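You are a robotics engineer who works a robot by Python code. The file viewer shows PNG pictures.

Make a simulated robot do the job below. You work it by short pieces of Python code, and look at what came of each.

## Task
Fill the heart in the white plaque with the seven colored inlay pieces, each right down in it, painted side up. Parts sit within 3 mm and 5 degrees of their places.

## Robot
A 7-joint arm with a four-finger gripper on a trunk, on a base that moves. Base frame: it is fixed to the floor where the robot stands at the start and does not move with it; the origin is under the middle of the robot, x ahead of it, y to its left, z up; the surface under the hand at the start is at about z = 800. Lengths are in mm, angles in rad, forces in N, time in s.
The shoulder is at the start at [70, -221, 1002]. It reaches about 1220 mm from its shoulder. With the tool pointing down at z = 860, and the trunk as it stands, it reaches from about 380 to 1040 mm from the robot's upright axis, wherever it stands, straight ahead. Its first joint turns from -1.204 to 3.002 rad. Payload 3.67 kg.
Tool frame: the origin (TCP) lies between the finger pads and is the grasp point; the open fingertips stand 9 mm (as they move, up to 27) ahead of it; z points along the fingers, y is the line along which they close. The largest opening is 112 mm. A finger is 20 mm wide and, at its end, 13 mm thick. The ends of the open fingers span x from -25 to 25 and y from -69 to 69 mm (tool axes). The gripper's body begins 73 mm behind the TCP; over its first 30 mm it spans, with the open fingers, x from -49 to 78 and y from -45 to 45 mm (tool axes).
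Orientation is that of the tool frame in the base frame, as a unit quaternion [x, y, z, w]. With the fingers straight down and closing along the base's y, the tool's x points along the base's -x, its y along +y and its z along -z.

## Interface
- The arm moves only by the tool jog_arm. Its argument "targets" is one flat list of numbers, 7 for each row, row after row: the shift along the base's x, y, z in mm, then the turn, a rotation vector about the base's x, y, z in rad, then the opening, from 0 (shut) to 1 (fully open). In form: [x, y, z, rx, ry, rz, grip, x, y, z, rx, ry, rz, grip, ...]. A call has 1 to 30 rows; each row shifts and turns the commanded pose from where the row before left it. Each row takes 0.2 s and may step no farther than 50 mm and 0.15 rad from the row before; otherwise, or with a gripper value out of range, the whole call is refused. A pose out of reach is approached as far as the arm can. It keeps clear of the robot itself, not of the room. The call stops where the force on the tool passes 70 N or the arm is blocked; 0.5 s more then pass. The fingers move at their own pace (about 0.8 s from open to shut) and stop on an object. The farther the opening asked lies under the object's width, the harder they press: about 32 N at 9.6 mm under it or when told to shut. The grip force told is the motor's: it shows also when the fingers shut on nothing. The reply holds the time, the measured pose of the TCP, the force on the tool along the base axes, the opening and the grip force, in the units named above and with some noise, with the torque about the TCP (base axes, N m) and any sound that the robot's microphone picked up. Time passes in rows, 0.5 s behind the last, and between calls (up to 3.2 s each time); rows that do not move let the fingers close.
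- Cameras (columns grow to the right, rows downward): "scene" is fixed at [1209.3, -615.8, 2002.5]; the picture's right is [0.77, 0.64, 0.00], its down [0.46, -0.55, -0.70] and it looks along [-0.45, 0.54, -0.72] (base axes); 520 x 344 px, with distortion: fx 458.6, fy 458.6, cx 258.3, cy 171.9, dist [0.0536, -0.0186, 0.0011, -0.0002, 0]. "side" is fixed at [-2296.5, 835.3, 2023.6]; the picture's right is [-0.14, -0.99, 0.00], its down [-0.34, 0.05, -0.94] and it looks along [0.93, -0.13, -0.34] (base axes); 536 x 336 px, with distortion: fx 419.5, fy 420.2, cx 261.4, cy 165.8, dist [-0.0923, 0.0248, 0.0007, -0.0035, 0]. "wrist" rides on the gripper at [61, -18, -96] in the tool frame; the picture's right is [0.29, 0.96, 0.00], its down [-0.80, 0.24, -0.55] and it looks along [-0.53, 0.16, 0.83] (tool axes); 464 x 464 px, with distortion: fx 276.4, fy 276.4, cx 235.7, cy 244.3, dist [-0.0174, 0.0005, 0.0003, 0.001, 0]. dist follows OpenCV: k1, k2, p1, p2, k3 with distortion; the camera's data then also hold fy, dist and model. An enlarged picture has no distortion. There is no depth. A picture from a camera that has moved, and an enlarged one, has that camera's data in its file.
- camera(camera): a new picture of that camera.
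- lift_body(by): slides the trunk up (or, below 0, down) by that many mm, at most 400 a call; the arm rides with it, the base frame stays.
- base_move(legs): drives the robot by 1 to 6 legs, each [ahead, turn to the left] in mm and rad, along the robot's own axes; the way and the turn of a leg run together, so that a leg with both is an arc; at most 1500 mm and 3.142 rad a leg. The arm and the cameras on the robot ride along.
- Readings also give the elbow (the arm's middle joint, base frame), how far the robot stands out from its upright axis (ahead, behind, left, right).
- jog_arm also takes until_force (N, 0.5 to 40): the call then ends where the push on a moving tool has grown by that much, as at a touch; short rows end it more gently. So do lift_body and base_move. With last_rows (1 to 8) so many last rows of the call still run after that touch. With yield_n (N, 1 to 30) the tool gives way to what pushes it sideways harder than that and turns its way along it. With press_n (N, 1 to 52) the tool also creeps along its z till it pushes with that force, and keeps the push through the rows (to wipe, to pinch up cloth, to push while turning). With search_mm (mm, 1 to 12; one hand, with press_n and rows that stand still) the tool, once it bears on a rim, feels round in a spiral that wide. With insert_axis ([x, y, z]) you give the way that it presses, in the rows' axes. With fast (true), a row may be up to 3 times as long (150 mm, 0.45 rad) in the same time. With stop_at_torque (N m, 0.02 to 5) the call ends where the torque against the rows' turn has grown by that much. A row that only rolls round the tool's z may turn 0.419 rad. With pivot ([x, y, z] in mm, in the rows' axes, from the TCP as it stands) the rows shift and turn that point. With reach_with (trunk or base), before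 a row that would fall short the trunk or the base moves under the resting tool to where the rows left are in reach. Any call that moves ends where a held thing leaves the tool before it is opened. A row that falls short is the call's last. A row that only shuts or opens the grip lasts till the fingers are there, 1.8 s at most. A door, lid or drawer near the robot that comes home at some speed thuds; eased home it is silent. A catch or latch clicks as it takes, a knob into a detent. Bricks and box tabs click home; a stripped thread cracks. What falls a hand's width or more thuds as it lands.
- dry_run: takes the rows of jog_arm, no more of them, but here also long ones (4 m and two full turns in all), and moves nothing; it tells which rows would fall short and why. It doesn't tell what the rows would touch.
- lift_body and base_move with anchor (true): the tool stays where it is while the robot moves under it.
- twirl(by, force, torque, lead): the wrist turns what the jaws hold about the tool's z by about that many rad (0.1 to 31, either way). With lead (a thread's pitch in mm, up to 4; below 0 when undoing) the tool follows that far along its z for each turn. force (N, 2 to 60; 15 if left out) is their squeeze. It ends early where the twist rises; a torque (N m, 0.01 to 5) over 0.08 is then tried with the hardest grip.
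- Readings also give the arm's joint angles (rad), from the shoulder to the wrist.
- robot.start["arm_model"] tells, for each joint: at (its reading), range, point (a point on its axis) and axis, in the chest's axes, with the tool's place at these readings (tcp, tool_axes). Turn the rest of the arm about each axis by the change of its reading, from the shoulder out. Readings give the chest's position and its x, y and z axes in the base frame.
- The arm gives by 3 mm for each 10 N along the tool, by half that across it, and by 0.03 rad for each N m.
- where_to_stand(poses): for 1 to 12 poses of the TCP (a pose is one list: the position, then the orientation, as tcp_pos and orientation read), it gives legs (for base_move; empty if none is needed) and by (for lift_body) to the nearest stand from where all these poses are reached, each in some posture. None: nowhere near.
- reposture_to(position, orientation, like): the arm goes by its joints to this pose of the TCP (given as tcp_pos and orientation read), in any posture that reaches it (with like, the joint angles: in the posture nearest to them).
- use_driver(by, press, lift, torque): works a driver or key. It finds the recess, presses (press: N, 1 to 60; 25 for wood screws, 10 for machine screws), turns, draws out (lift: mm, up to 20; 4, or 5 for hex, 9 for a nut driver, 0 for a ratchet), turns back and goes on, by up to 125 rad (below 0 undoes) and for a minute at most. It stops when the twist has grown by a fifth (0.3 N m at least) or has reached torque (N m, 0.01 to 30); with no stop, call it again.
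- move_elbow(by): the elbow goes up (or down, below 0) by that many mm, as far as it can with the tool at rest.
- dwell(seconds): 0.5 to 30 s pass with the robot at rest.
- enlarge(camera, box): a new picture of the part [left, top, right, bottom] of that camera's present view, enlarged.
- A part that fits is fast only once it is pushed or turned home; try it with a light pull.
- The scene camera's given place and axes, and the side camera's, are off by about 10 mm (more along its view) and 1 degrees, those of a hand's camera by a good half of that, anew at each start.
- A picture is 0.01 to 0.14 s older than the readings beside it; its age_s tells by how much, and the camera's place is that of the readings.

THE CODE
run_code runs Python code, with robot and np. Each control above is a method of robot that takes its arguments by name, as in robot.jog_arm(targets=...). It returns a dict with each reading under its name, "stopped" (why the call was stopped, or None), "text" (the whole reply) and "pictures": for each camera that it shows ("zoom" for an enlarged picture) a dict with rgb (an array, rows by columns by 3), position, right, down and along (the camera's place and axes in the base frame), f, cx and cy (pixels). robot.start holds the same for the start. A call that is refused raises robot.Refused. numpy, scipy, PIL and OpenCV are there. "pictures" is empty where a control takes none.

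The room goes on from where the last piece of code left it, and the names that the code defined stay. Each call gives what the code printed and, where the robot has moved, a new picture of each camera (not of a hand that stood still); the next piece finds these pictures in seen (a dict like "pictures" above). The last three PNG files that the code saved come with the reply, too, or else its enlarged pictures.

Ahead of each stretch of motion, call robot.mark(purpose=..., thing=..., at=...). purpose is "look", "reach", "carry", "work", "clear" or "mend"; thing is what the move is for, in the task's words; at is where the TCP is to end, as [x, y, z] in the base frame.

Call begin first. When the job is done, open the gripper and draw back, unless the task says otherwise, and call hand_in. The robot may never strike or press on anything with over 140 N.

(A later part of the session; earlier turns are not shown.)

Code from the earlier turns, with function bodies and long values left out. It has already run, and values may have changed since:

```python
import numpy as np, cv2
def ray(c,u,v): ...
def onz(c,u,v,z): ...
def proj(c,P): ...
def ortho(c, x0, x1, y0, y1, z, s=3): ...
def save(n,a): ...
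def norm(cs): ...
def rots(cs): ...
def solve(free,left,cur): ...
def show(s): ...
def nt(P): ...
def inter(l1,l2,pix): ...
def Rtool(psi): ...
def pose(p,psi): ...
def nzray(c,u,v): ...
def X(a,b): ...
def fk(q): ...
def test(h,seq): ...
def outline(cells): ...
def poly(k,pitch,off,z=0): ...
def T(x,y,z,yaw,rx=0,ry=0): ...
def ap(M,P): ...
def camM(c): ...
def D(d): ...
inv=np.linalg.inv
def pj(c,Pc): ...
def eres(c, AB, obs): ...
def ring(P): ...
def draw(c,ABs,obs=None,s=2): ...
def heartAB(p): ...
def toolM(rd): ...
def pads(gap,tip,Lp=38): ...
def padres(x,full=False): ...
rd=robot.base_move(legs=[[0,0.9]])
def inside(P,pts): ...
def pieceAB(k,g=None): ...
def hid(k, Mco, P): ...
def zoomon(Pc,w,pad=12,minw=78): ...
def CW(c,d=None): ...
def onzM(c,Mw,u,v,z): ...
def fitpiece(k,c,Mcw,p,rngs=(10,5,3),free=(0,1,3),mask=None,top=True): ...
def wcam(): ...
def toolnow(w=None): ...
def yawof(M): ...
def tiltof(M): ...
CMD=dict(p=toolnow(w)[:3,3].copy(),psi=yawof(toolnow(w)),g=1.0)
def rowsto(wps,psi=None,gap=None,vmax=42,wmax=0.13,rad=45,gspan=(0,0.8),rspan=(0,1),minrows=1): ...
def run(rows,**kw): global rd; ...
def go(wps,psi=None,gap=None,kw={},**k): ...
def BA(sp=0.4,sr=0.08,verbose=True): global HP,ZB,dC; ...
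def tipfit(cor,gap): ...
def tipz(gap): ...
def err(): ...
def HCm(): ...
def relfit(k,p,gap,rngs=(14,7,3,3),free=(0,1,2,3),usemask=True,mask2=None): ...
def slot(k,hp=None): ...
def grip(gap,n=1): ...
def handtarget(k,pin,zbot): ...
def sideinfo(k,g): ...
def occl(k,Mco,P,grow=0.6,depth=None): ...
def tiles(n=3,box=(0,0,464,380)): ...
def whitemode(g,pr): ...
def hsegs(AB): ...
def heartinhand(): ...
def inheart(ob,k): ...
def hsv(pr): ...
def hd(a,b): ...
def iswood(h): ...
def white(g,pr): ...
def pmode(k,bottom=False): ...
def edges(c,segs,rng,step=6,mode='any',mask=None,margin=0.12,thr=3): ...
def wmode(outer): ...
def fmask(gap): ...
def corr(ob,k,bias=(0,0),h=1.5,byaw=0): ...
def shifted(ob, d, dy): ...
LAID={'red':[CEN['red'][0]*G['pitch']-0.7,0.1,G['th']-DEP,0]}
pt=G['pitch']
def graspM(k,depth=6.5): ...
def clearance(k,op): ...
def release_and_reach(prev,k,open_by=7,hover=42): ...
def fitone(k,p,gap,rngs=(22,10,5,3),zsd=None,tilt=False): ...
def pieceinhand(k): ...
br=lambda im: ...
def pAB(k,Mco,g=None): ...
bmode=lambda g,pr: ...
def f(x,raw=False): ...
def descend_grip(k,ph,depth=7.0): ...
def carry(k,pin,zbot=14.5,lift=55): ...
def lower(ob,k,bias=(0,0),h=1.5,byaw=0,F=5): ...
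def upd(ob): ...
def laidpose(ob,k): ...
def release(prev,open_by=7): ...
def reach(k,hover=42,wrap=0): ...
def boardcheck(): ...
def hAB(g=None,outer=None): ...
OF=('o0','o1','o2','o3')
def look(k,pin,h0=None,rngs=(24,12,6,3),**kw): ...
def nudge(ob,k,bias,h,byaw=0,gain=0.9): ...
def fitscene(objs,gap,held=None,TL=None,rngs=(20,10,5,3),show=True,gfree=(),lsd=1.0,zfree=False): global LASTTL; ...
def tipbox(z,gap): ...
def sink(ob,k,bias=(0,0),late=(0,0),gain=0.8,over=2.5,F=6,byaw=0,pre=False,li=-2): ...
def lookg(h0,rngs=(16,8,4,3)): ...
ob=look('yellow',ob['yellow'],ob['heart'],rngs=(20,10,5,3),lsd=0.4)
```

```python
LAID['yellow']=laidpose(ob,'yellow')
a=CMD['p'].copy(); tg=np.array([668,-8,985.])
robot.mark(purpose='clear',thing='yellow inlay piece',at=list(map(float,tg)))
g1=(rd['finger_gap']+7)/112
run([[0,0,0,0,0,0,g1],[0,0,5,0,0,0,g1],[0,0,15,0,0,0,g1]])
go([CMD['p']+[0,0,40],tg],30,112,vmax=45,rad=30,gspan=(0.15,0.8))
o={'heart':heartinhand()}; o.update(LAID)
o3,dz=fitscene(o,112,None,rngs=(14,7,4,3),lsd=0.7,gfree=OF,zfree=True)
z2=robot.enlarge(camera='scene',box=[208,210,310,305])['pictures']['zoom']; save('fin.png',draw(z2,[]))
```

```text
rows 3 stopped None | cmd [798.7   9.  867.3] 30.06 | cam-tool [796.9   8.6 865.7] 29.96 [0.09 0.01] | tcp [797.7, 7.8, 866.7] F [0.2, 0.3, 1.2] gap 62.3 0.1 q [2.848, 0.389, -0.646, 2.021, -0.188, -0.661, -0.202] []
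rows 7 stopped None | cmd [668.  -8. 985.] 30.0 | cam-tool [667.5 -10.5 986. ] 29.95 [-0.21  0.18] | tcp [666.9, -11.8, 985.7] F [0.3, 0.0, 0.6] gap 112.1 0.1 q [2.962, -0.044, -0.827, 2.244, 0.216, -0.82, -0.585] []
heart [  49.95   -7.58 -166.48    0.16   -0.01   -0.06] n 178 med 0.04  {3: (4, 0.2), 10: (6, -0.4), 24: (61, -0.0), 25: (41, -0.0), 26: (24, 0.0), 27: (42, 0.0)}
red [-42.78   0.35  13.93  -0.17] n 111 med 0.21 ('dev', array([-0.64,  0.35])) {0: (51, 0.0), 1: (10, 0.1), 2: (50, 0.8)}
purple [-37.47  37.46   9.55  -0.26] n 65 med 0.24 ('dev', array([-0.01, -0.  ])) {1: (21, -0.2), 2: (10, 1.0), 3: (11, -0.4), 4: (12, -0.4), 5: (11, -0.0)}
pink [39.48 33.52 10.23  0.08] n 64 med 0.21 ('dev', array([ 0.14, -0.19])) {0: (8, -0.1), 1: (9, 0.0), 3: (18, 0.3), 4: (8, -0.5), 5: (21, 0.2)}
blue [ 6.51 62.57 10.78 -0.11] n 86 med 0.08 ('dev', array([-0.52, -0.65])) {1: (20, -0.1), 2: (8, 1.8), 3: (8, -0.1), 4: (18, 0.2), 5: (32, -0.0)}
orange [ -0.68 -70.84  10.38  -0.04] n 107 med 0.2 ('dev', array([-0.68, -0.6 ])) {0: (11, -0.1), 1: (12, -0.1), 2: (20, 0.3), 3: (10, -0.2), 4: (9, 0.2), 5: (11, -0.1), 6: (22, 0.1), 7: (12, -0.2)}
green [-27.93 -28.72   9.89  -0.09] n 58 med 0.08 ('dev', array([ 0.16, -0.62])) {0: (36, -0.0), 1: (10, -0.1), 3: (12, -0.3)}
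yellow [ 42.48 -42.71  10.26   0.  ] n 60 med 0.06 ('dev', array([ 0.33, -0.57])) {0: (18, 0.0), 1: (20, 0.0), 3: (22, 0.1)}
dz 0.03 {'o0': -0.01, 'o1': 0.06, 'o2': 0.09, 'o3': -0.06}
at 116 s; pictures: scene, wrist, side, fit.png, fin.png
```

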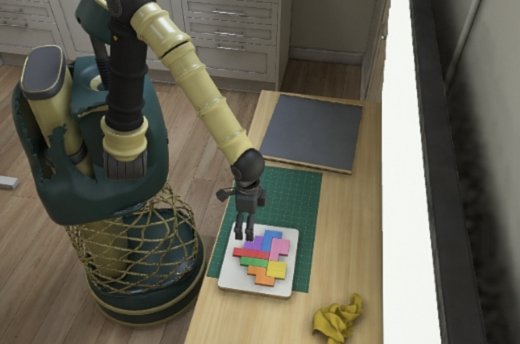

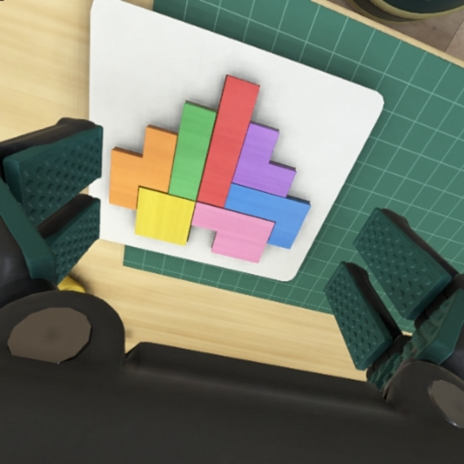

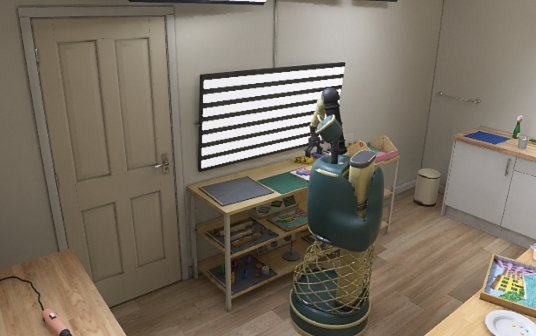

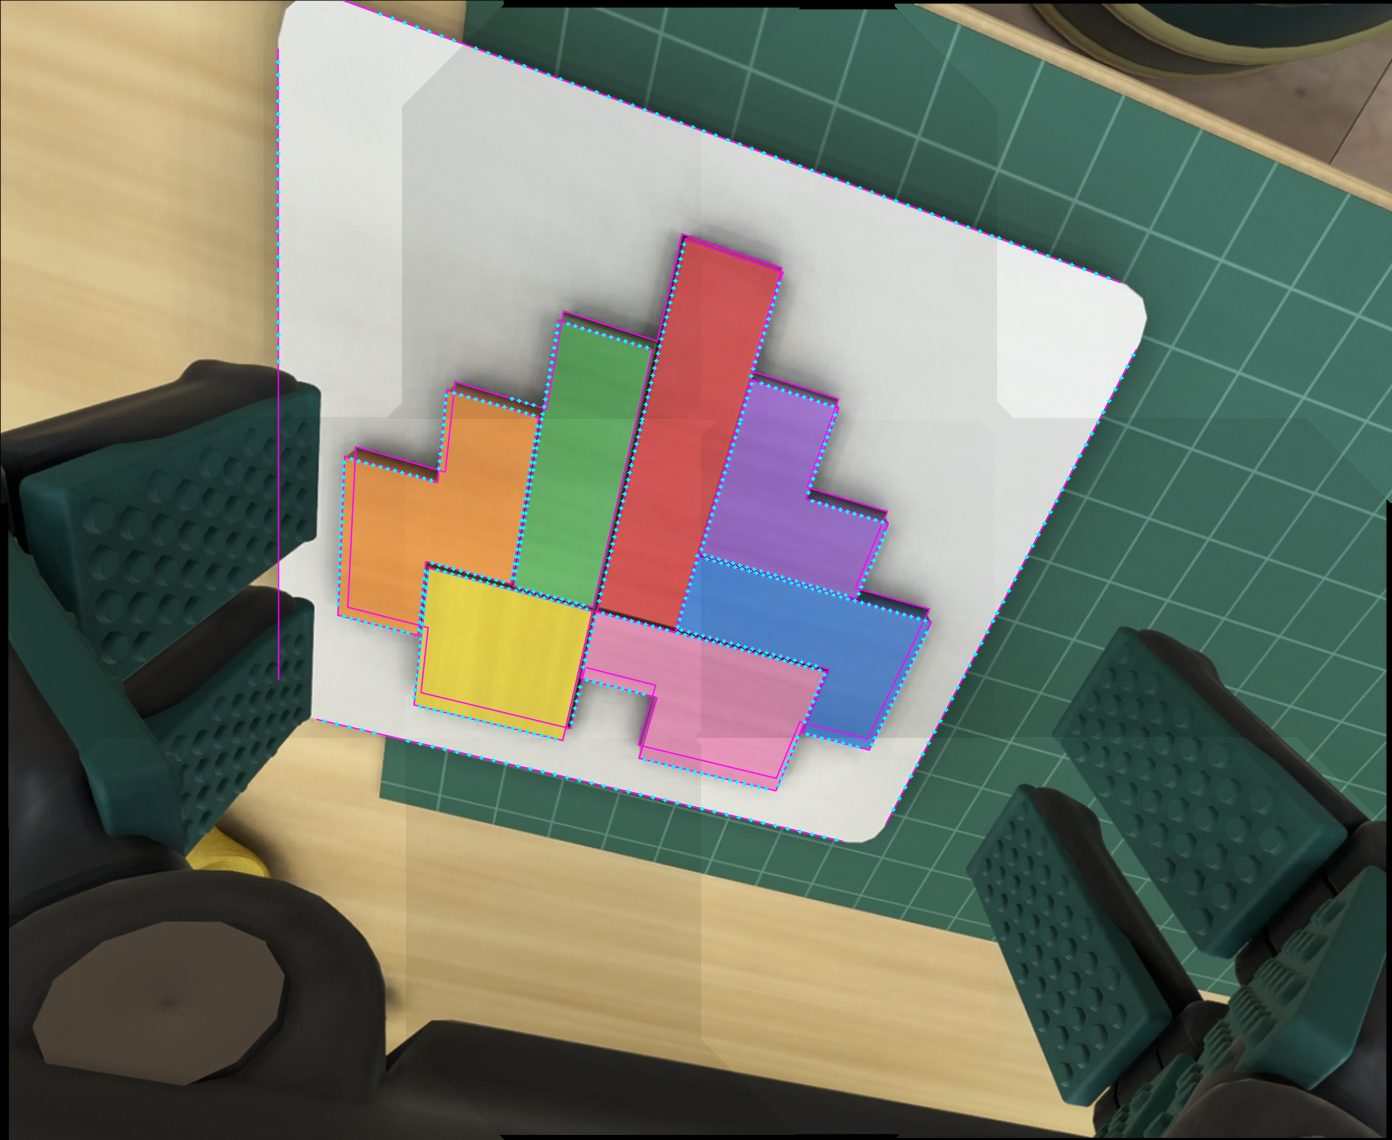

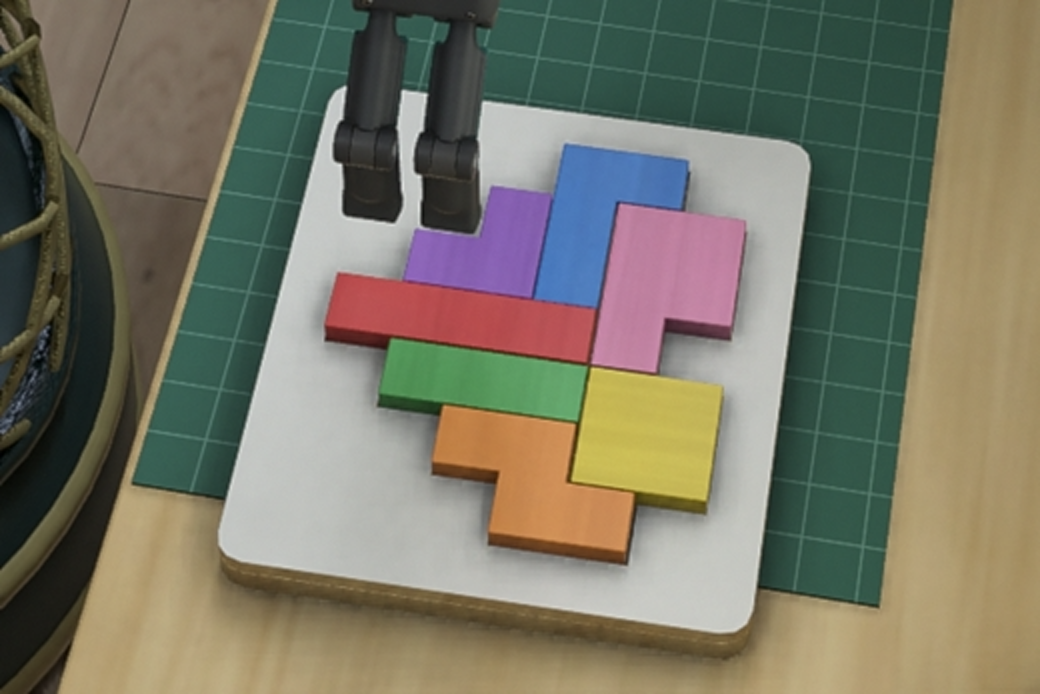

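```python
z3=robot.enlarge(camera='scene',box=[226,238,290,288])['pictures']['zoom']; save('fin2.png',draw(z3,[],s=3))
Mi=inv(HCm()); H=Mi@T(*o3['heart']); c=zoomon(ap(H@T(*LAID['red']),pieceAB('red')[:,0]),wcam(),pad=8)
ims=[draw(c,[pAB('red',H@T(-42.8,0.2,zz,-0.17))[0][:4]]) for zz in (10.3,13.9)]; save('fin3.png',np.hstack(ims))
```

```text
at 116 s; pictures: fin2.png, fin3.png
```

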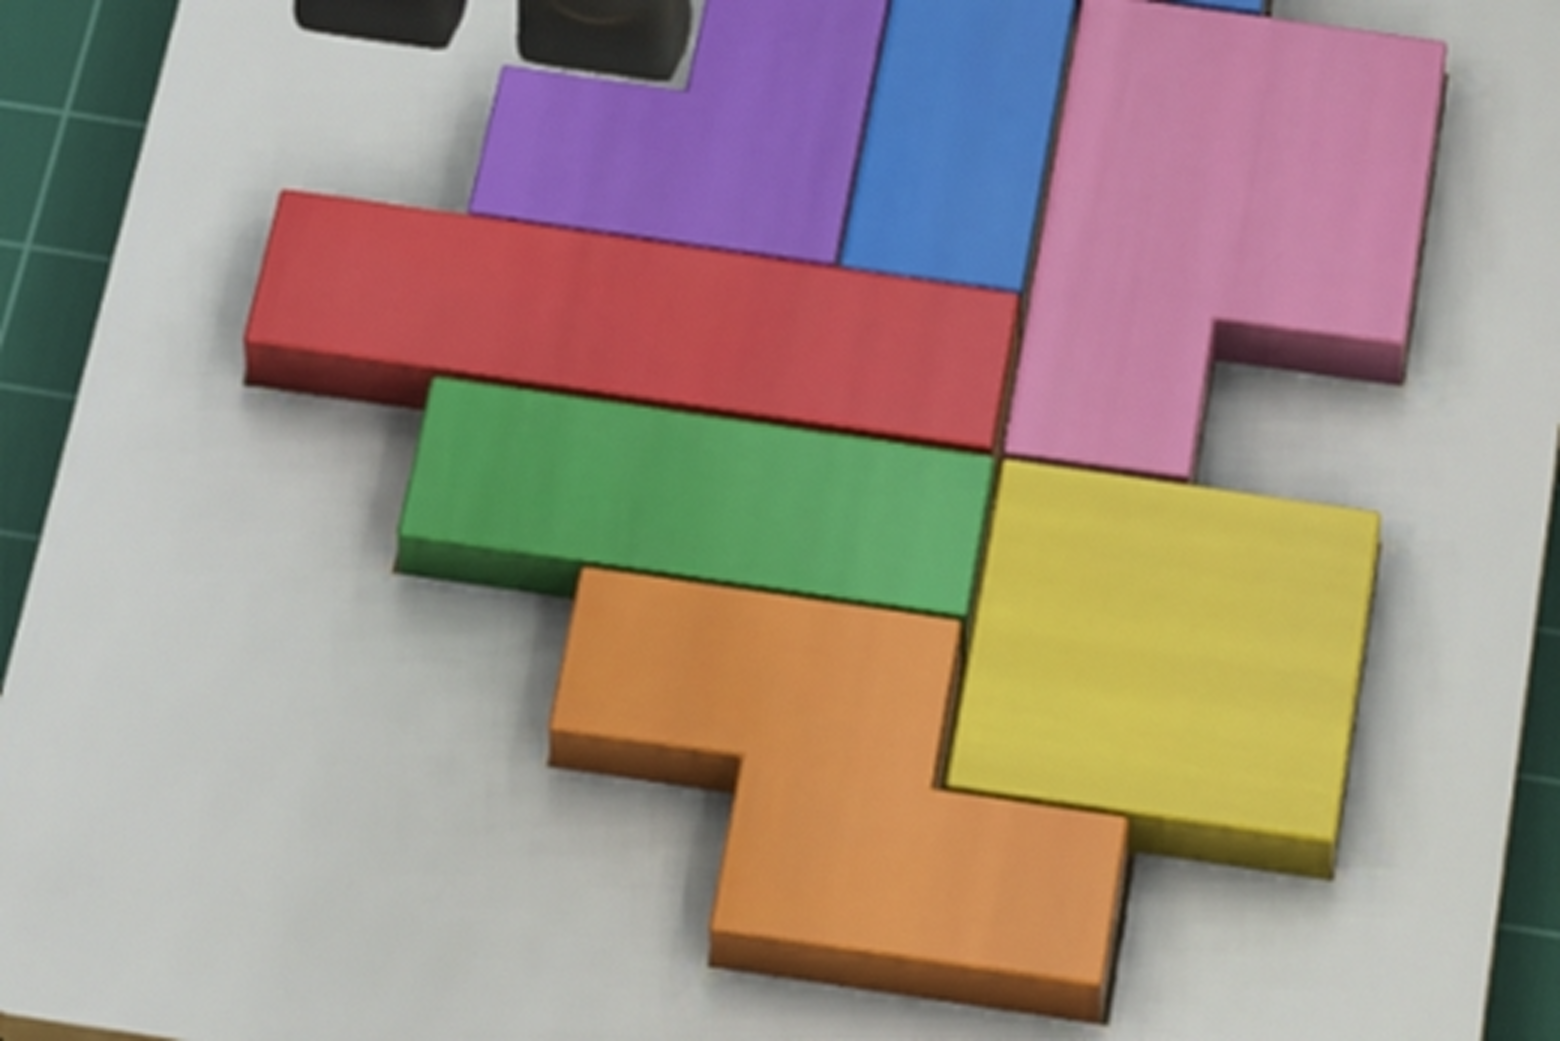

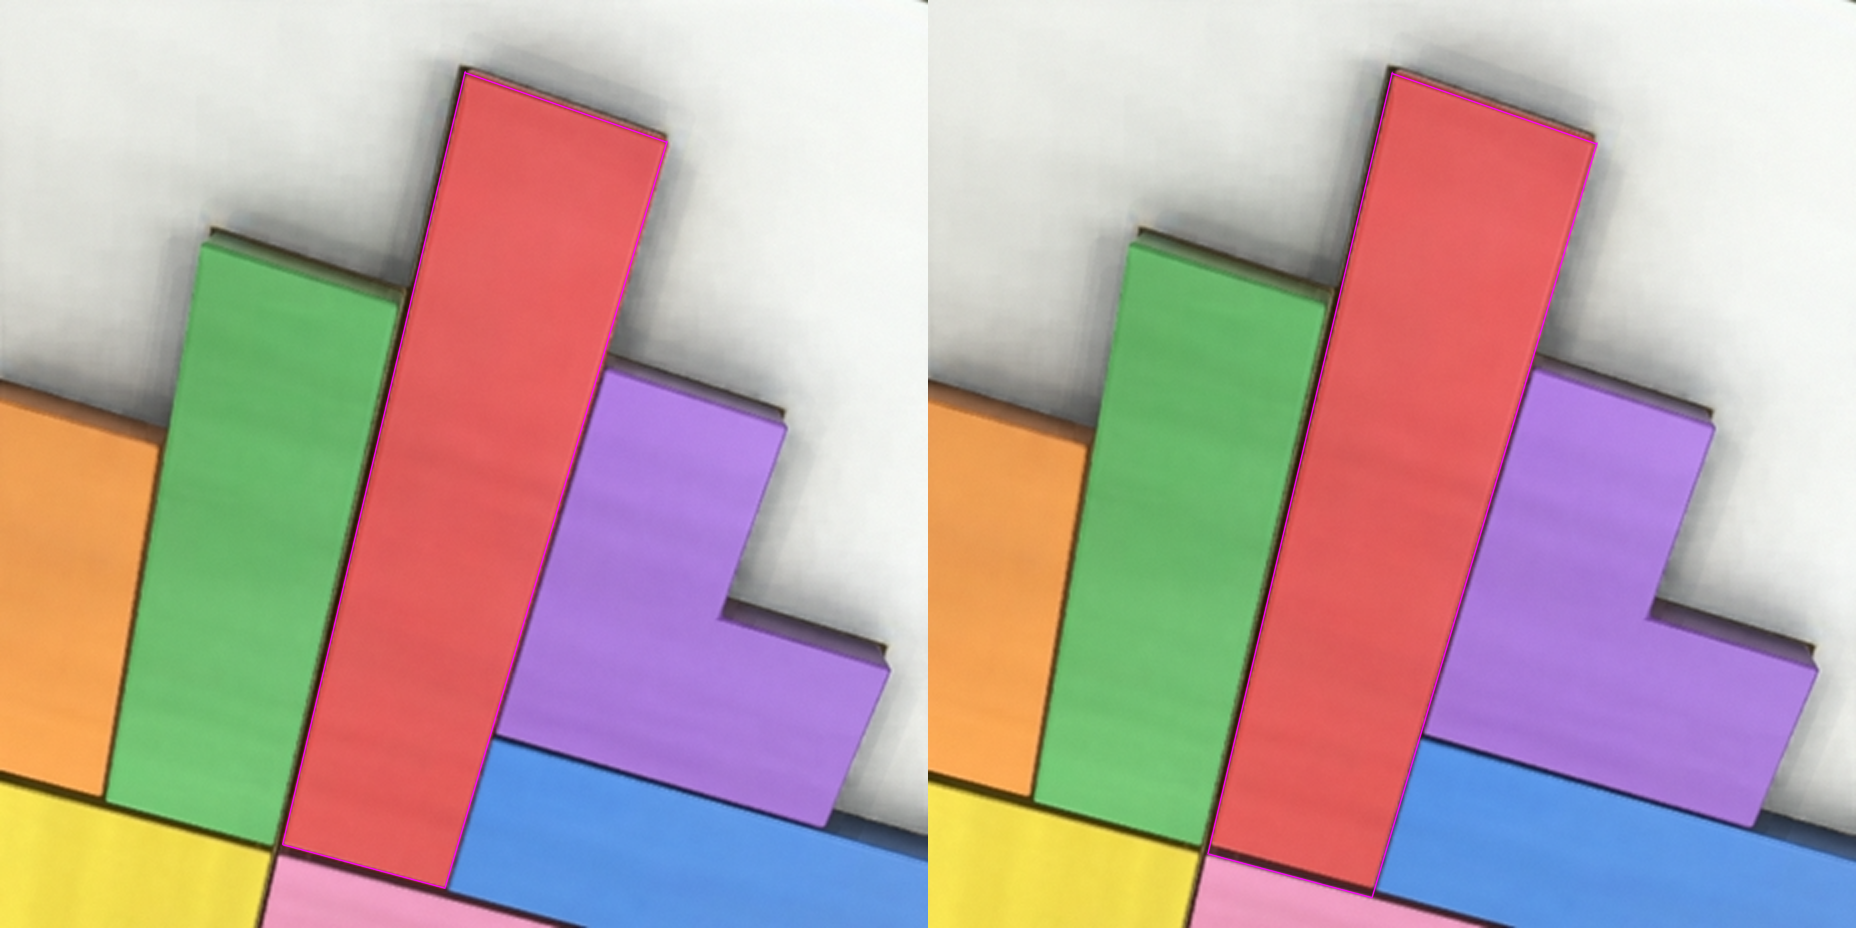

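Request:
hand_in()

```text
Handed in.
```

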